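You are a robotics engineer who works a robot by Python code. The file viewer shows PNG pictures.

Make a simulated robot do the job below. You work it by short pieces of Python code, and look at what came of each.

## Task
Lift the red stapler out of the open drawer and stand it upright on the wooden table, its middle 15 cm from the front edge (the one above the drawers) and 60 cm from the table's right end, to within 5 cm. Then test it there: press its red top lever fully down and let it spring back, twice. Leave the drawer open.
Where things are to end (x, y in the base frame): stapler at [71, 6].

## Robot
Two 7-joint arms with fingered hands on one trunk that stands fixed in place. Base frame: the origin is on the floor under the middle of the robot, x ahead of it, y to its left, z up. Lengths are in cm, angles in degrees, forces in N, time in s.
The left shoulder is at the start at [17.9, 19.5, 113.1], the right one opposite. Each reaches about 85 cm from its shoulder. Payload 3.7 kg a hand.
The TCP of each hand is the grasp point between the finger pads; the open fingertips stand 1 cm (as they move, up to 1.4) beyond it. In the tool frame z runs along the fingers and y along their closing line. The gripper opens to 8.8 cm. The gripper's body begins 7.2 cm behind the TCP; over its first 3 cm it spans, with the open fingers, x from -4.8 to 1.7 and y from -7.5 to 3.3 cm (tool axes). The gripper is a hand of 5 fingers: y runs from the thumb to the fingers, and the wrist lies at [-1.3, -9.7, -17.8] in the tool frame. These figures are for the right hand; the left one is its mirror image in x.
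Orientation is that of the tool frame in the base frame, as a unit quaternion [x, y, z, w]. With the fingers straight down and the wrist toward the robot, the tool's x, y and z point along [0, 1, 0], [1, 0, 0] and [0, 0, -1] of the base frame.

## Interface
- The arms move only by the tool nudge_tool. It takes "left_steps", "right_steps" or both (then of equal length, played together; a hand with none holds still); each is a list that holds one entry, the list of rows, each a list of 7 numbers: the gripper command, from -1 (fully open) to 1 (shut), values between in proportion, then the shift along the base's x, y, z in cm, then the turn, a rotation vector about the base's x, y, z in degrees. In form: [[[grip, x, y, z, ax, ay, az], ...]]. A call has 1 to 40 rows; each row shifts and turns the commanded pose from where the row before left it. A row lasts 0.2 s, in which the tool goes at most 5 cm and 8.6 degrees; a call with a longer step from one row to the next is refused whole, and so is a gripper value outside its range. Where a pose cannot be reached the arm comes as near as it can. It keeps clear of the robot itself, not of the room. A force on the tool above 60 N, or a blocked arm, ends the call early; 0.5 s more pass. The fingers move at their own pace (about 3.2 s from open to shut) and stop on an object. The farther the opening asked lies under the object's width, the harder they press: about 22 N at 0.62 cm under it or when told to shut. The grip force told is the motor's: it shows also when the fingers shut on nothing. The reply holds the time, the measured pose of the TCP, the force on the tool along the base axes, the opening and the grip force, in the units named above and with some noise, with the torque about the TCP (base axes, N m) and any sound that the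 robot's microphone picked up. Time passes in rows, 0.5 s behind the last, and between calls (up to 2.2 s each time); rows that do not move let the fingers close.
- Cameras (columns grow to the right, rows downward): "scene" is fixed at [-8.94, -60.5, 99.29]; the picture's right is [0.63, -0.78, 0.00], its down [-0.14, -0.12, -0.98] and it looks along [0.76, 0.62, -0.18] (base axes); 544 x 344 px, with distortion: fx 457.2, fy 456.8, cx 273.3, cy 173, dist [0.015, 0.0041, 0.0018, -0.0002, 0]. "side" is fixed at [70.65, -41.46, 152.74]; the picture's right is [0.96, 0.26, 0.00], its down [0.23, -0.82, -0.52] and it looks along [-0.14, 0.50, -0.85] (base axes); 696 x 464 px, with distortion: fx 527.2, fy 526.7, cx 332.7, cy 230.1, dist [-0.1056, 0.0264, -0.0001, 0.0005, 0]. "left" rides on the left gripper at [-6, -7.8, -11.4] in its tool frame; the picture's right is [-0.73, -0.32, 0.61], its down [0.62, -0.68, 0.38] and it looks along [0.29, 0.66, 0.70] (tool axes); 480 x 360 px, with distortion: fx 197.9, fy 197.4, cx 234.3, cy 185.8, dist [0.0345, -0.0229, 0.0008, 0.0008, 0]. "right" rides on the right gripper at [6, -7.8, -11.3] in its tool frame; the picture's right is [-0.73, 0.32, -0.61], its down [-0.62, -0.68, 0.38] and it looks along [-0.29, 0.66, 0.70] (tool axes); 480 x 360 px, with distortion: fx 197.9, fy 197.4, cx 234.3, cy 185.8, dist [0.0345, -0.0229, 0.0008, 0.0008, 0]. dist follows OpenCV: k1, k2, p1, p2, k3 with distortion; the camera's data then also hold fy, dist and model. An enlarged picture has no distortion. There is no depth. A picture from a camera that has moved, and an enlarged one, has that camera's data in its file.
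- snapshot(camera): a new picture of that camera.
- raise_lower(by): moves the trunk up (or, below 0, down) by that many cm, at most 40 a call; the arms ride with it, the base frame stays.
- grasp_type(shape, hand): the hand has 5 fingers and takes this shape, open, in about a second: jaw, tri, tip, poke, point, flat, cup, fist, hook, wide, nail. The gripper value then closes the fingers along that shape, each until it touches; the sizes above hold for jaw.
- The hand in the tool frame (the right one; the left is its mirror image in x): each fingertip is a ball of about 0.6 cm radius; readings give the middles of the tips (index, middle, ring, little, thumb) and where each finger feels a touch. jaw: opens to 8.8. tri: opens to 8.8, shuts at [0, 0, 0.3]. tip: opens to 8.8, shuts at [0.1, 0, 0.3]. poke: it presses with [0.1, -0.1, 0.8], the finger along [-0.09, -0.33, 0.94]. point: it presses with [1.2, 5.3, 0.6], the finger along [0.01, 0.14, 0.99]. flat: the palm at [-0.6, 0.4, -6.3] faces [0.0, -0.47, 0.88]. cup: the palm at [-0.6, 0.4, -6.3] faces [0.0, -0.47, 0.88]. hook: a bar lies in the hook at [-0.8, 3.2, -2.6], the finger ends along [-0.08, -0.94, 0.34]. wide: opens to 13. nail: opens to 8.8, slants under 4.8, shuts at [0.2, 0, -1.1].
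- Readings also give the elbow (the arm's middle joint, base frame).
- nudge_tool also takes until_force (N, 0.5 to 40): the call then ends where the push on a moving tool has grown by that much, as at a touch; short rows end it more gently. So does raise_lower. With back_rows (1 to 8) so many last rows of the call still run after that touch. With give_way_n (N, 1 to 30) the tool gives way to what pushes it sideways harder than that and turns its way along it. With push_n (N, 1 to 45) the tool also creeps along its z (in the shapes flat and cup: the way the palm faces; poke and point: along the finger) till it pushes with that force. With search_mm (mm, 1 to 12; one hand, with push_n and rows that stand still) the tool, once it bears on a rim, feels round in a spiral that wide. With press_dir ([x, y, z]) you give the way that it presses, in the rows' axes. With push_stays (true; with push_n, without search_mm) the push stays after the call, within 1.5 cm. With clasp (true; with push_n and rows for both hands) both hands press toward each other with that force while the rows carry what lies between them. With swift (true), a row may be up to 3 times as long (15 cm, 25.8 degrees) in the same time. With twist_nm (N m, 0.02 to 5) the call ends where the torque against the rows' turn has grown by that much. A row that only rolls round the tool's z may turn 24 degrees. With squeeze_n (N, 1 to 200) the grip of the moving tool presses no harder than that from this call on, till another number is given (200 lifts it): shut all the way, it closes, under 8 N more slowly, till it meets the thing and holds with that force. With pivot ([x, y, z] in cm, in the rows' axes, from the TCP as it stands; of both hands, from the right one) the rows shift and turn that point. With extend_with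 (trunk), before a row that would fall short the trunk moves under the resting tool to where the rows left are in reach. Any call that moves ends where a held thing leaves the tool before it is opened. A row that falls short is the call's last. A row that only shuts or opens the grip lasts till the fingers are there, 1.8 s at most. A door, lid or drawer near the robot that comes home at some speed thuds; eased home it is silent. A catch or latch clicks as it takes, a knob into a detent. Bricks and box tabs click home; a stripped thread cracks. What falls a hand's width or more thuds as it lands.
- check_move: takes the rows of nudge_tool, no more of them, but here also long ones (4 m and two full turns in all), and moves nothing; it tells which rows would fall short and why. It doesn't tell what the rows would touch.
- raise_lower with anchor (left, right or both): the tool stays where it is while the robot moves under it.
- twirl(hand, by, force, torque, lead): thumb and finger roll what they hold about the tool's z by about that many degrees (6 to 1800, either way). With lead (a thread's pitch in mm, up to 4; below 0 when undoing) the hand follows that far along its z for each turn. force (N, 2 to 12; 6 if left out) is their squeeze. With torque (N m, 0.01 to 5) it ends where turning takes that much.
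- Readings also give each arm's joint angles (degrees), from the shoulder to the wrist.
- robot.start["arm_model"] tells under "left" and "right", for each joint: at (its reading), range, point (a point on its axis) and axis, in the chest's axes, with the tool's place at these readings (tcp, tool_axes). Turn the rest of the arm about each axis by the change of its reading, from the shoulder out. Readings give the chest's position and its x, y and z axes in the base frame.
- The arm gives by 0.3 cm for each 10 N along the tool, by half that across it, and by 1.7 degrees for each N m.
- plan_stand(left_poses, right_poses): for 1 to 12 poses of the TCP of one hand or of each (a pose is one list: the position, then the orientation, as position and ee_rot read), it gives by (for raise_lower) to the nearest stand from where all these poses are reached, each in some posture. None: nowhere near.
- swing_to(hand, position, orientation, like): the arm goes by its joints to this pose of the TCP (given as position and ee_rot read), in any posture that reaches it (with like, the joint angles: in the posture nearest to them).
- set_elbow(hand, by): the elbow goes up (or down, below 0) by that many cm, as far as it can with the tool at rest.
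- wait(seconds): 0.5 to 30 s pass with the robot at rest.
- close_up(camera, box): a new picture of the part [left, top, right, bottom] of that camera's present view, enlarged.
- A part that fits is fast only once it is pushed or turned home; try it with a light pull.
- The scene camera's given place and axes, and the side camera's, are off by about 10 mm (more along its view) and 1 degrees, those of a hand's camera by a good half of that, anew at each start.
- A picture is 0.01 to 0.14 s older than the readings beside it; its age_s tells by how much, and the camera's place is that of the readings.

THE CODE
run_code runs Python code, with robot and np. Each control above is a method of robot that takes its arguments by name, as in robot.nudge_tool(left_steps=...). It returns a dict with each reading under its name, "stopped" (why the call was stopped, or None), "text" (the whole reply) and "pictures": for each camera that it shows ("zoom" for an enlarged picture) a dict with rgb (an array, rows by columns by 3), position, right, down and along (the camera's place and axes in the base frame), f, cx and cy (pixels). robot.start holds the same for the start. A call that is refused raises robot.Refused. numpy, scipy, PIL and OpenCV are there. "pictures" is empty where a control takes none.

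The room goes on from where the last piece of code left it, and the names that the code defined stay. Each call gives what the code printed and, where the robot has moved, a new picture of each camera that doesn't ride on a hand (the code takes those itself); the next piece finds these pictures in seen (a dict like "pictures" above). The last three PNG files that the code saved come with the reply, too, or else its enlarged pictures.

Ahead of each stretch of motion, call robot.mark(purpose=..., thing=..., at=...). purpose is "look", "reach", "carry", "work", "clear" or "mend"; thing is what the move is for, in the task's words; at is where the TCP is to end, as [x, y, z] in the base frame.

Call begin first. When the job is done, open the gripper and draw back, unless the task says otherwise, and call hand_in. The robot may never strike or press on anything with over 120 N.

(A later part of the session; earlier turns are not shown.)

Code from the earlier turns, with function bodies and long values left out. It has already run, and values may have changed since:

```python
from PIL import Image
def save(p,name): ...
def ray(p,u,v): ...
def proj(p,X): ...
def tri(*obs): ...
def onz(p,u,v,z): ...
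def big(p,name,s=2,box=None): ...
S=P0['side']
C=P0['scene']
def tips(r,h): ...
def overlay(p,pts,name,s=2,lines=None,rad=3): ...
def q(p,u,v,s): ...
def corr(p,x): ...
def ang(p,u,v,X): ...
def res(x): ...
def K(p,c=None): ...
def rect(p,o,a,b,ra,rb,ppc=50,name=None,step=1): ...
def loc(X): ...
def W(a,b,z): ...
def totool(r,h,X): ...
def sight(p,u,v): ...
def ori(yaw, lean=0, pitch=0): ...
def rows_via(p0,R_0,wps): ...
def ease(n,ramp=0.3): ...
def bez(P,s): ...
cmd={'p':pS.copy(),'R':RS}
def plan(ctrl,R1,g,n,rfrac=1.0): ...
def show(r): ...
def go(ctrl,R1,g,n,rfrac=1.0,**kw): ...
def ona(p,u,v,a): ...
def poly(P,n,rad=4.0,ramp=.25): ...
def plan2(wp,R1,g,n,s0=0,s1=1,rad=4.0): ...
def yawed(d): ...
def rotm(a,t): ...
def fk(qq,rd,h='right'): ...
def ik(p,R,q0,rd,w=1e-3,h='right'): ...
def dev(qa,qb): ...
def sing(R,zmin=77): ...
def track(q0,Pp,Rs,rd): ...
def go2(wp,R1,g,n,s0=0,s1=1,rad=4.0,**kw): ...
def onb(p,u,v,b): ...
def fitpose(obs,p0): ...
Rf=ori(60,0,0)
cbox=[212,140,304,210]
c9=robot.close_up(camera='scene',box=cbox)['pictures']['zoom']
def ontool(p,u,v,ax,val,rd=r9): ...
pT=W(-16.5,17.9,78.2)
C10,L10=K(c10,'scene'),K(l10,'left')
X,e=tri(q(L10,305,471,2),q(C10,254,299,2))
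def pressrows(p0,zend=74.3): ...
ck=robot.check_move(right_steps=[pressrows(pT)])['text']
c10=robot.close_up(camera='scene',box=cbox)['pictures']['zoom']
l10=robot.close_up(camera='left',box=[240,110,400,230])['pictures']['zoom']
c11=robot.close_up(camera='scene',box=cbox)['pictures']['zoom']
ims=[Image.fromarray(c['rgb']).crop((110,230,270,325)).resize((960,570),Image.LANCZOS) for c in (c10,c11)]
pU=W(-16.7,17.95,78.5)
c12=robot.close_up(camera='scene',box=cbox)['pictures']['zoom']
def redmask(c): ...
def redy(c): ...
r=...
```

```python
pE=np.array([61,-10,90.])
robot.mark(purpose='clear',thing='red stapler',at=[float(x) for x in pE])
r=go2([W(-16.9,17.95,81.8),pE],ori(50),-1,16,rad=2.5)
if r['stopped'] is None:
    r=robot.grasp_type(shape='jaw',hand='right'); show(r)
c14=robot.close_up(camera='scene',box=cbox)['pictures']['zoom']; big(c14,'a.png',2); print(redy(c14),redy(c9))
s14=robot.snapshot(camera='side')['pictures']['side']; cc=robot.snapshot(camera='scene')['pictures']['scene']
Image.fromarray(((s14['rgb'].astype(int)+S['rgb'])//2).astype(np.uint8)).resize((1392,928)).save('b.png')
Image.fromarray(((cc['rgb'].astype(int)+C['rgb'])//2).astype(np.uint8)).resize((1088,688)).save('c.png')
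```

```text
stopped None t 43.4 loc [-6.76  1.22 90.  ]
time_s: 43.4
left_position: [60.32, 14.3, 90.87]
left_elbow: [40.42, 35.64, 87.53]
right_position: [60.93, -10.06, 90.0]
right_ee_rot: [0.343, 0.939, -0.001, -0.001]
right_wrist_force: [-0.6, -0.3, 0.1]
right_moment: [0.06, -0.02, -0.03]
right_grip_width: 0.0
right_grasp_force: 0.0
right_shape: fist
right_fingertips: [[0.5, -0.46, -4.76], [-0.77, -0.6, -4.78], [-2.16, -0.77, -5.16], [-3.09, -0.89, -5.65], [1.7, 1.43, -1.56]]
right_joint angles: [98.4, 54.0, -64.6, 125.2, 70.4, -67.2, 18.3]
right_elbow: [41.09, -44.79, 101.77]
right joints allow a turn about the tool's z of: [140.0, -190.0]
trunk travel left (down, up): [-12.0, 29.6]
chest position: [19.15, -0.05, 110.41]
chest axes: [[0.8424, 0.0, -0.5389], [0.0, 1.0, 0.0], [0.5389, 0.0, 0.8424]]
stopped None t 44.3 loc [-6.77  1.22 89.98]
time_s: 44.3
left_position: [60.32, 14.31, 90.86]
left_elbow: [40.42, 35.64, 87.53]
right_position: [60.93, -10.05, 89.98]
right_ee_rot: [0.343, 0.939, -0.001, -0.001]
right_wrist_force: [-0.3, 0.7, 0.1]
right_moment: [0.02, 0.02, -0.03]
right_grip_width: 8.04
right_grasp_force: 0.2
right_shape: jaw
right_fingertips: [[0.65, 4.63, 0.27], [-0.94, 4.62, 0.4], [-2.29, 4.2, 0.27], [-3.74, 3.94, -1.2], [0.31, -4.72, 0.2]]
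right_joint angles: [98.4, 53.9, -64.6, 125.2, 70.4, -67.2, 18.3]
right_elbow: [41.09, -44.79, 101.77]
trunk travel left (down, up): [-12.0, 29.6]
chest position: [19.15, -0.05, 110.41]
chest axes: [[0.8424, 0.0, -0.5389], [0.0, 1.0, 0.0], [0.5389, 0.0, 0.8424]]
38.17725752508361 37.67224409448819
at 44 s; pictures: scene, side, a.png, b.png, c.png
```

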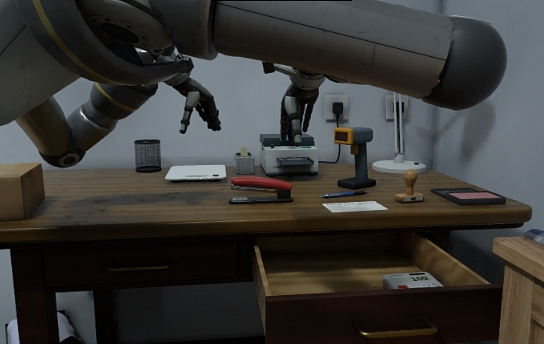

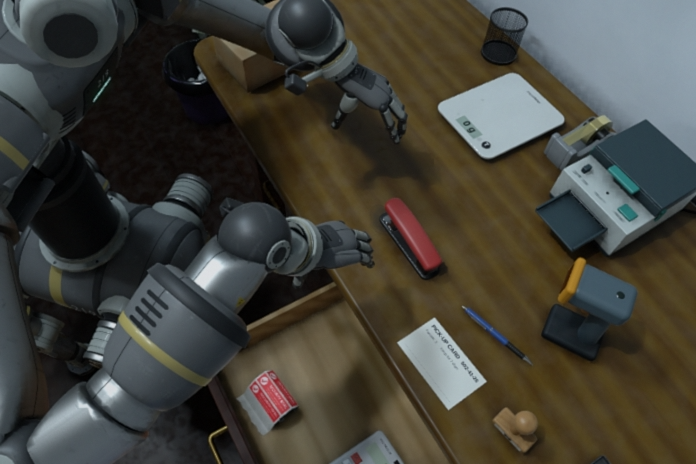

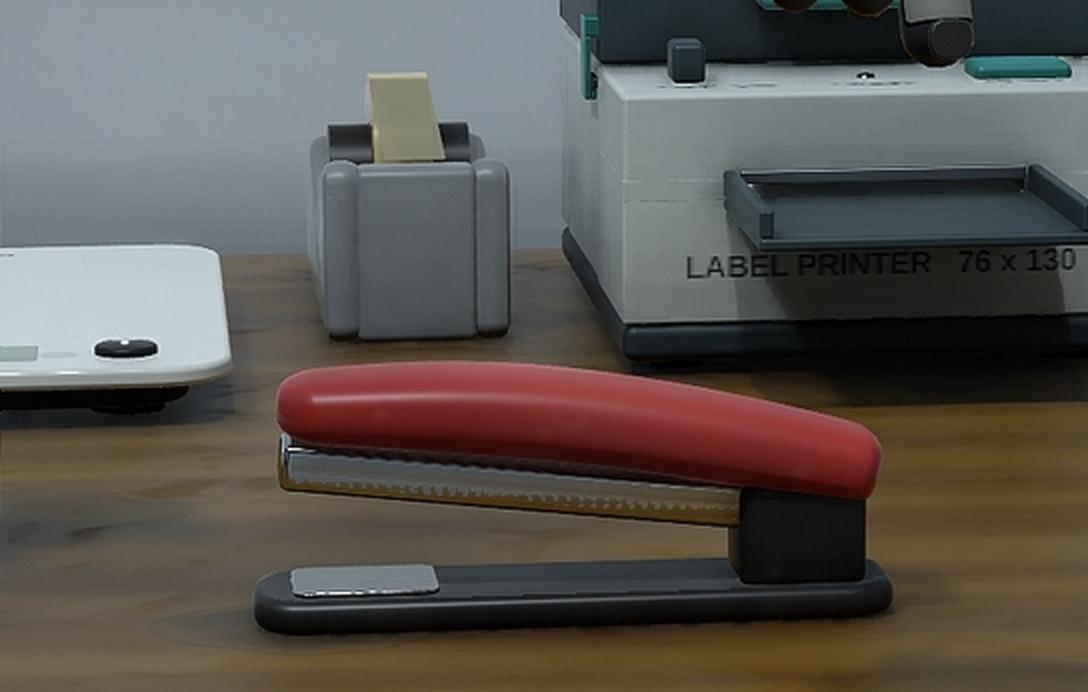

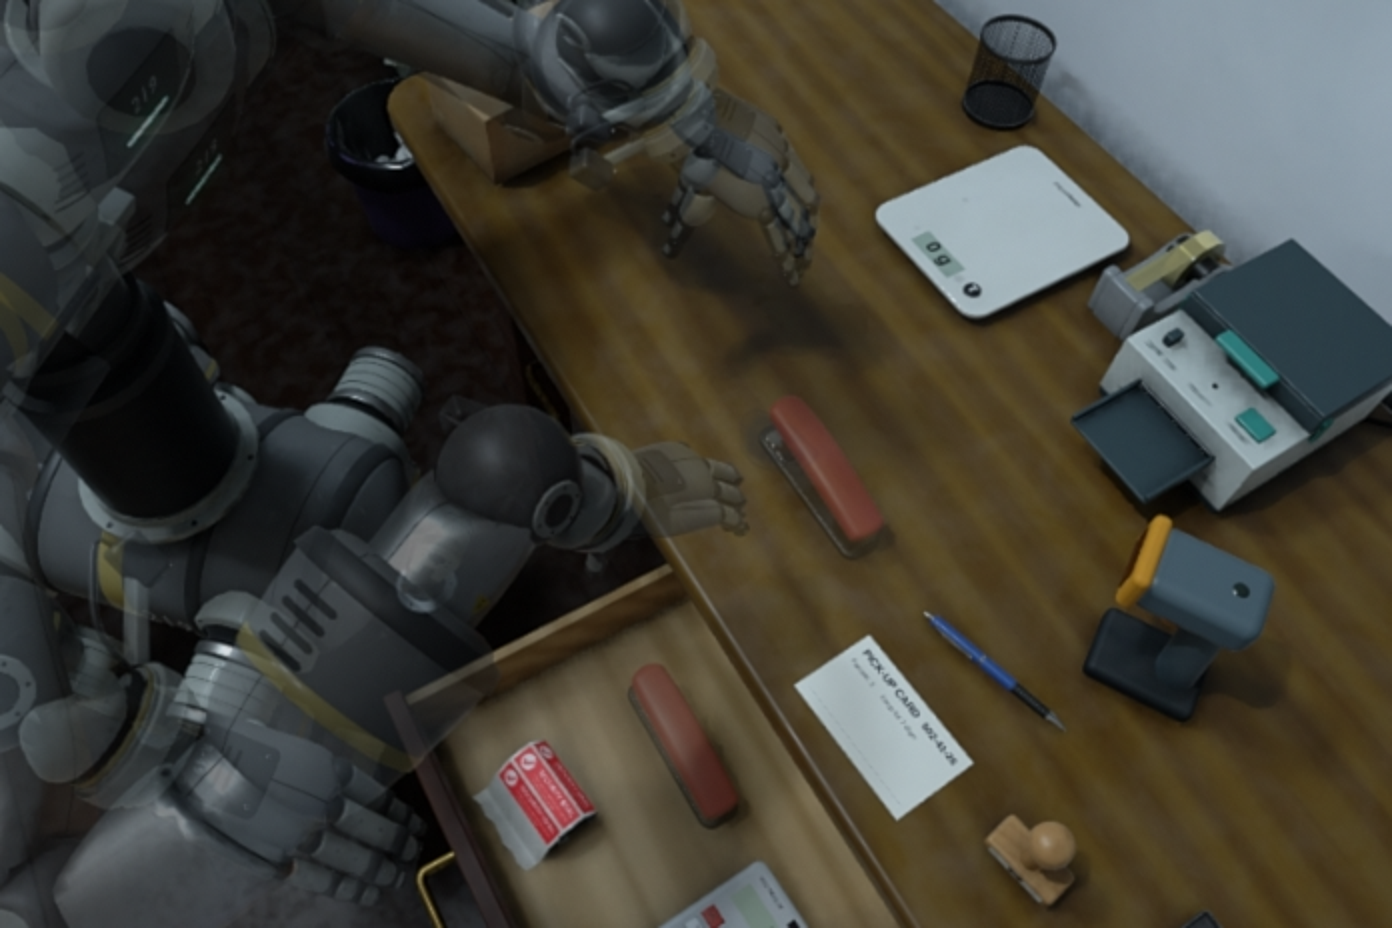

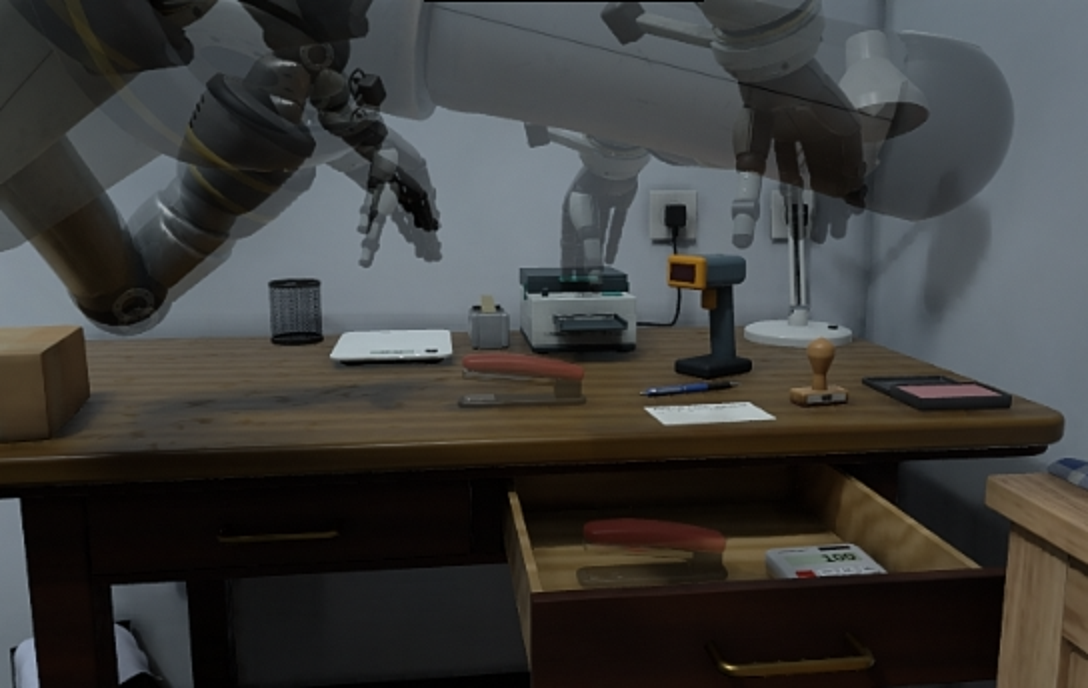

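Request:
hand_in()

```text
Handed in.
```

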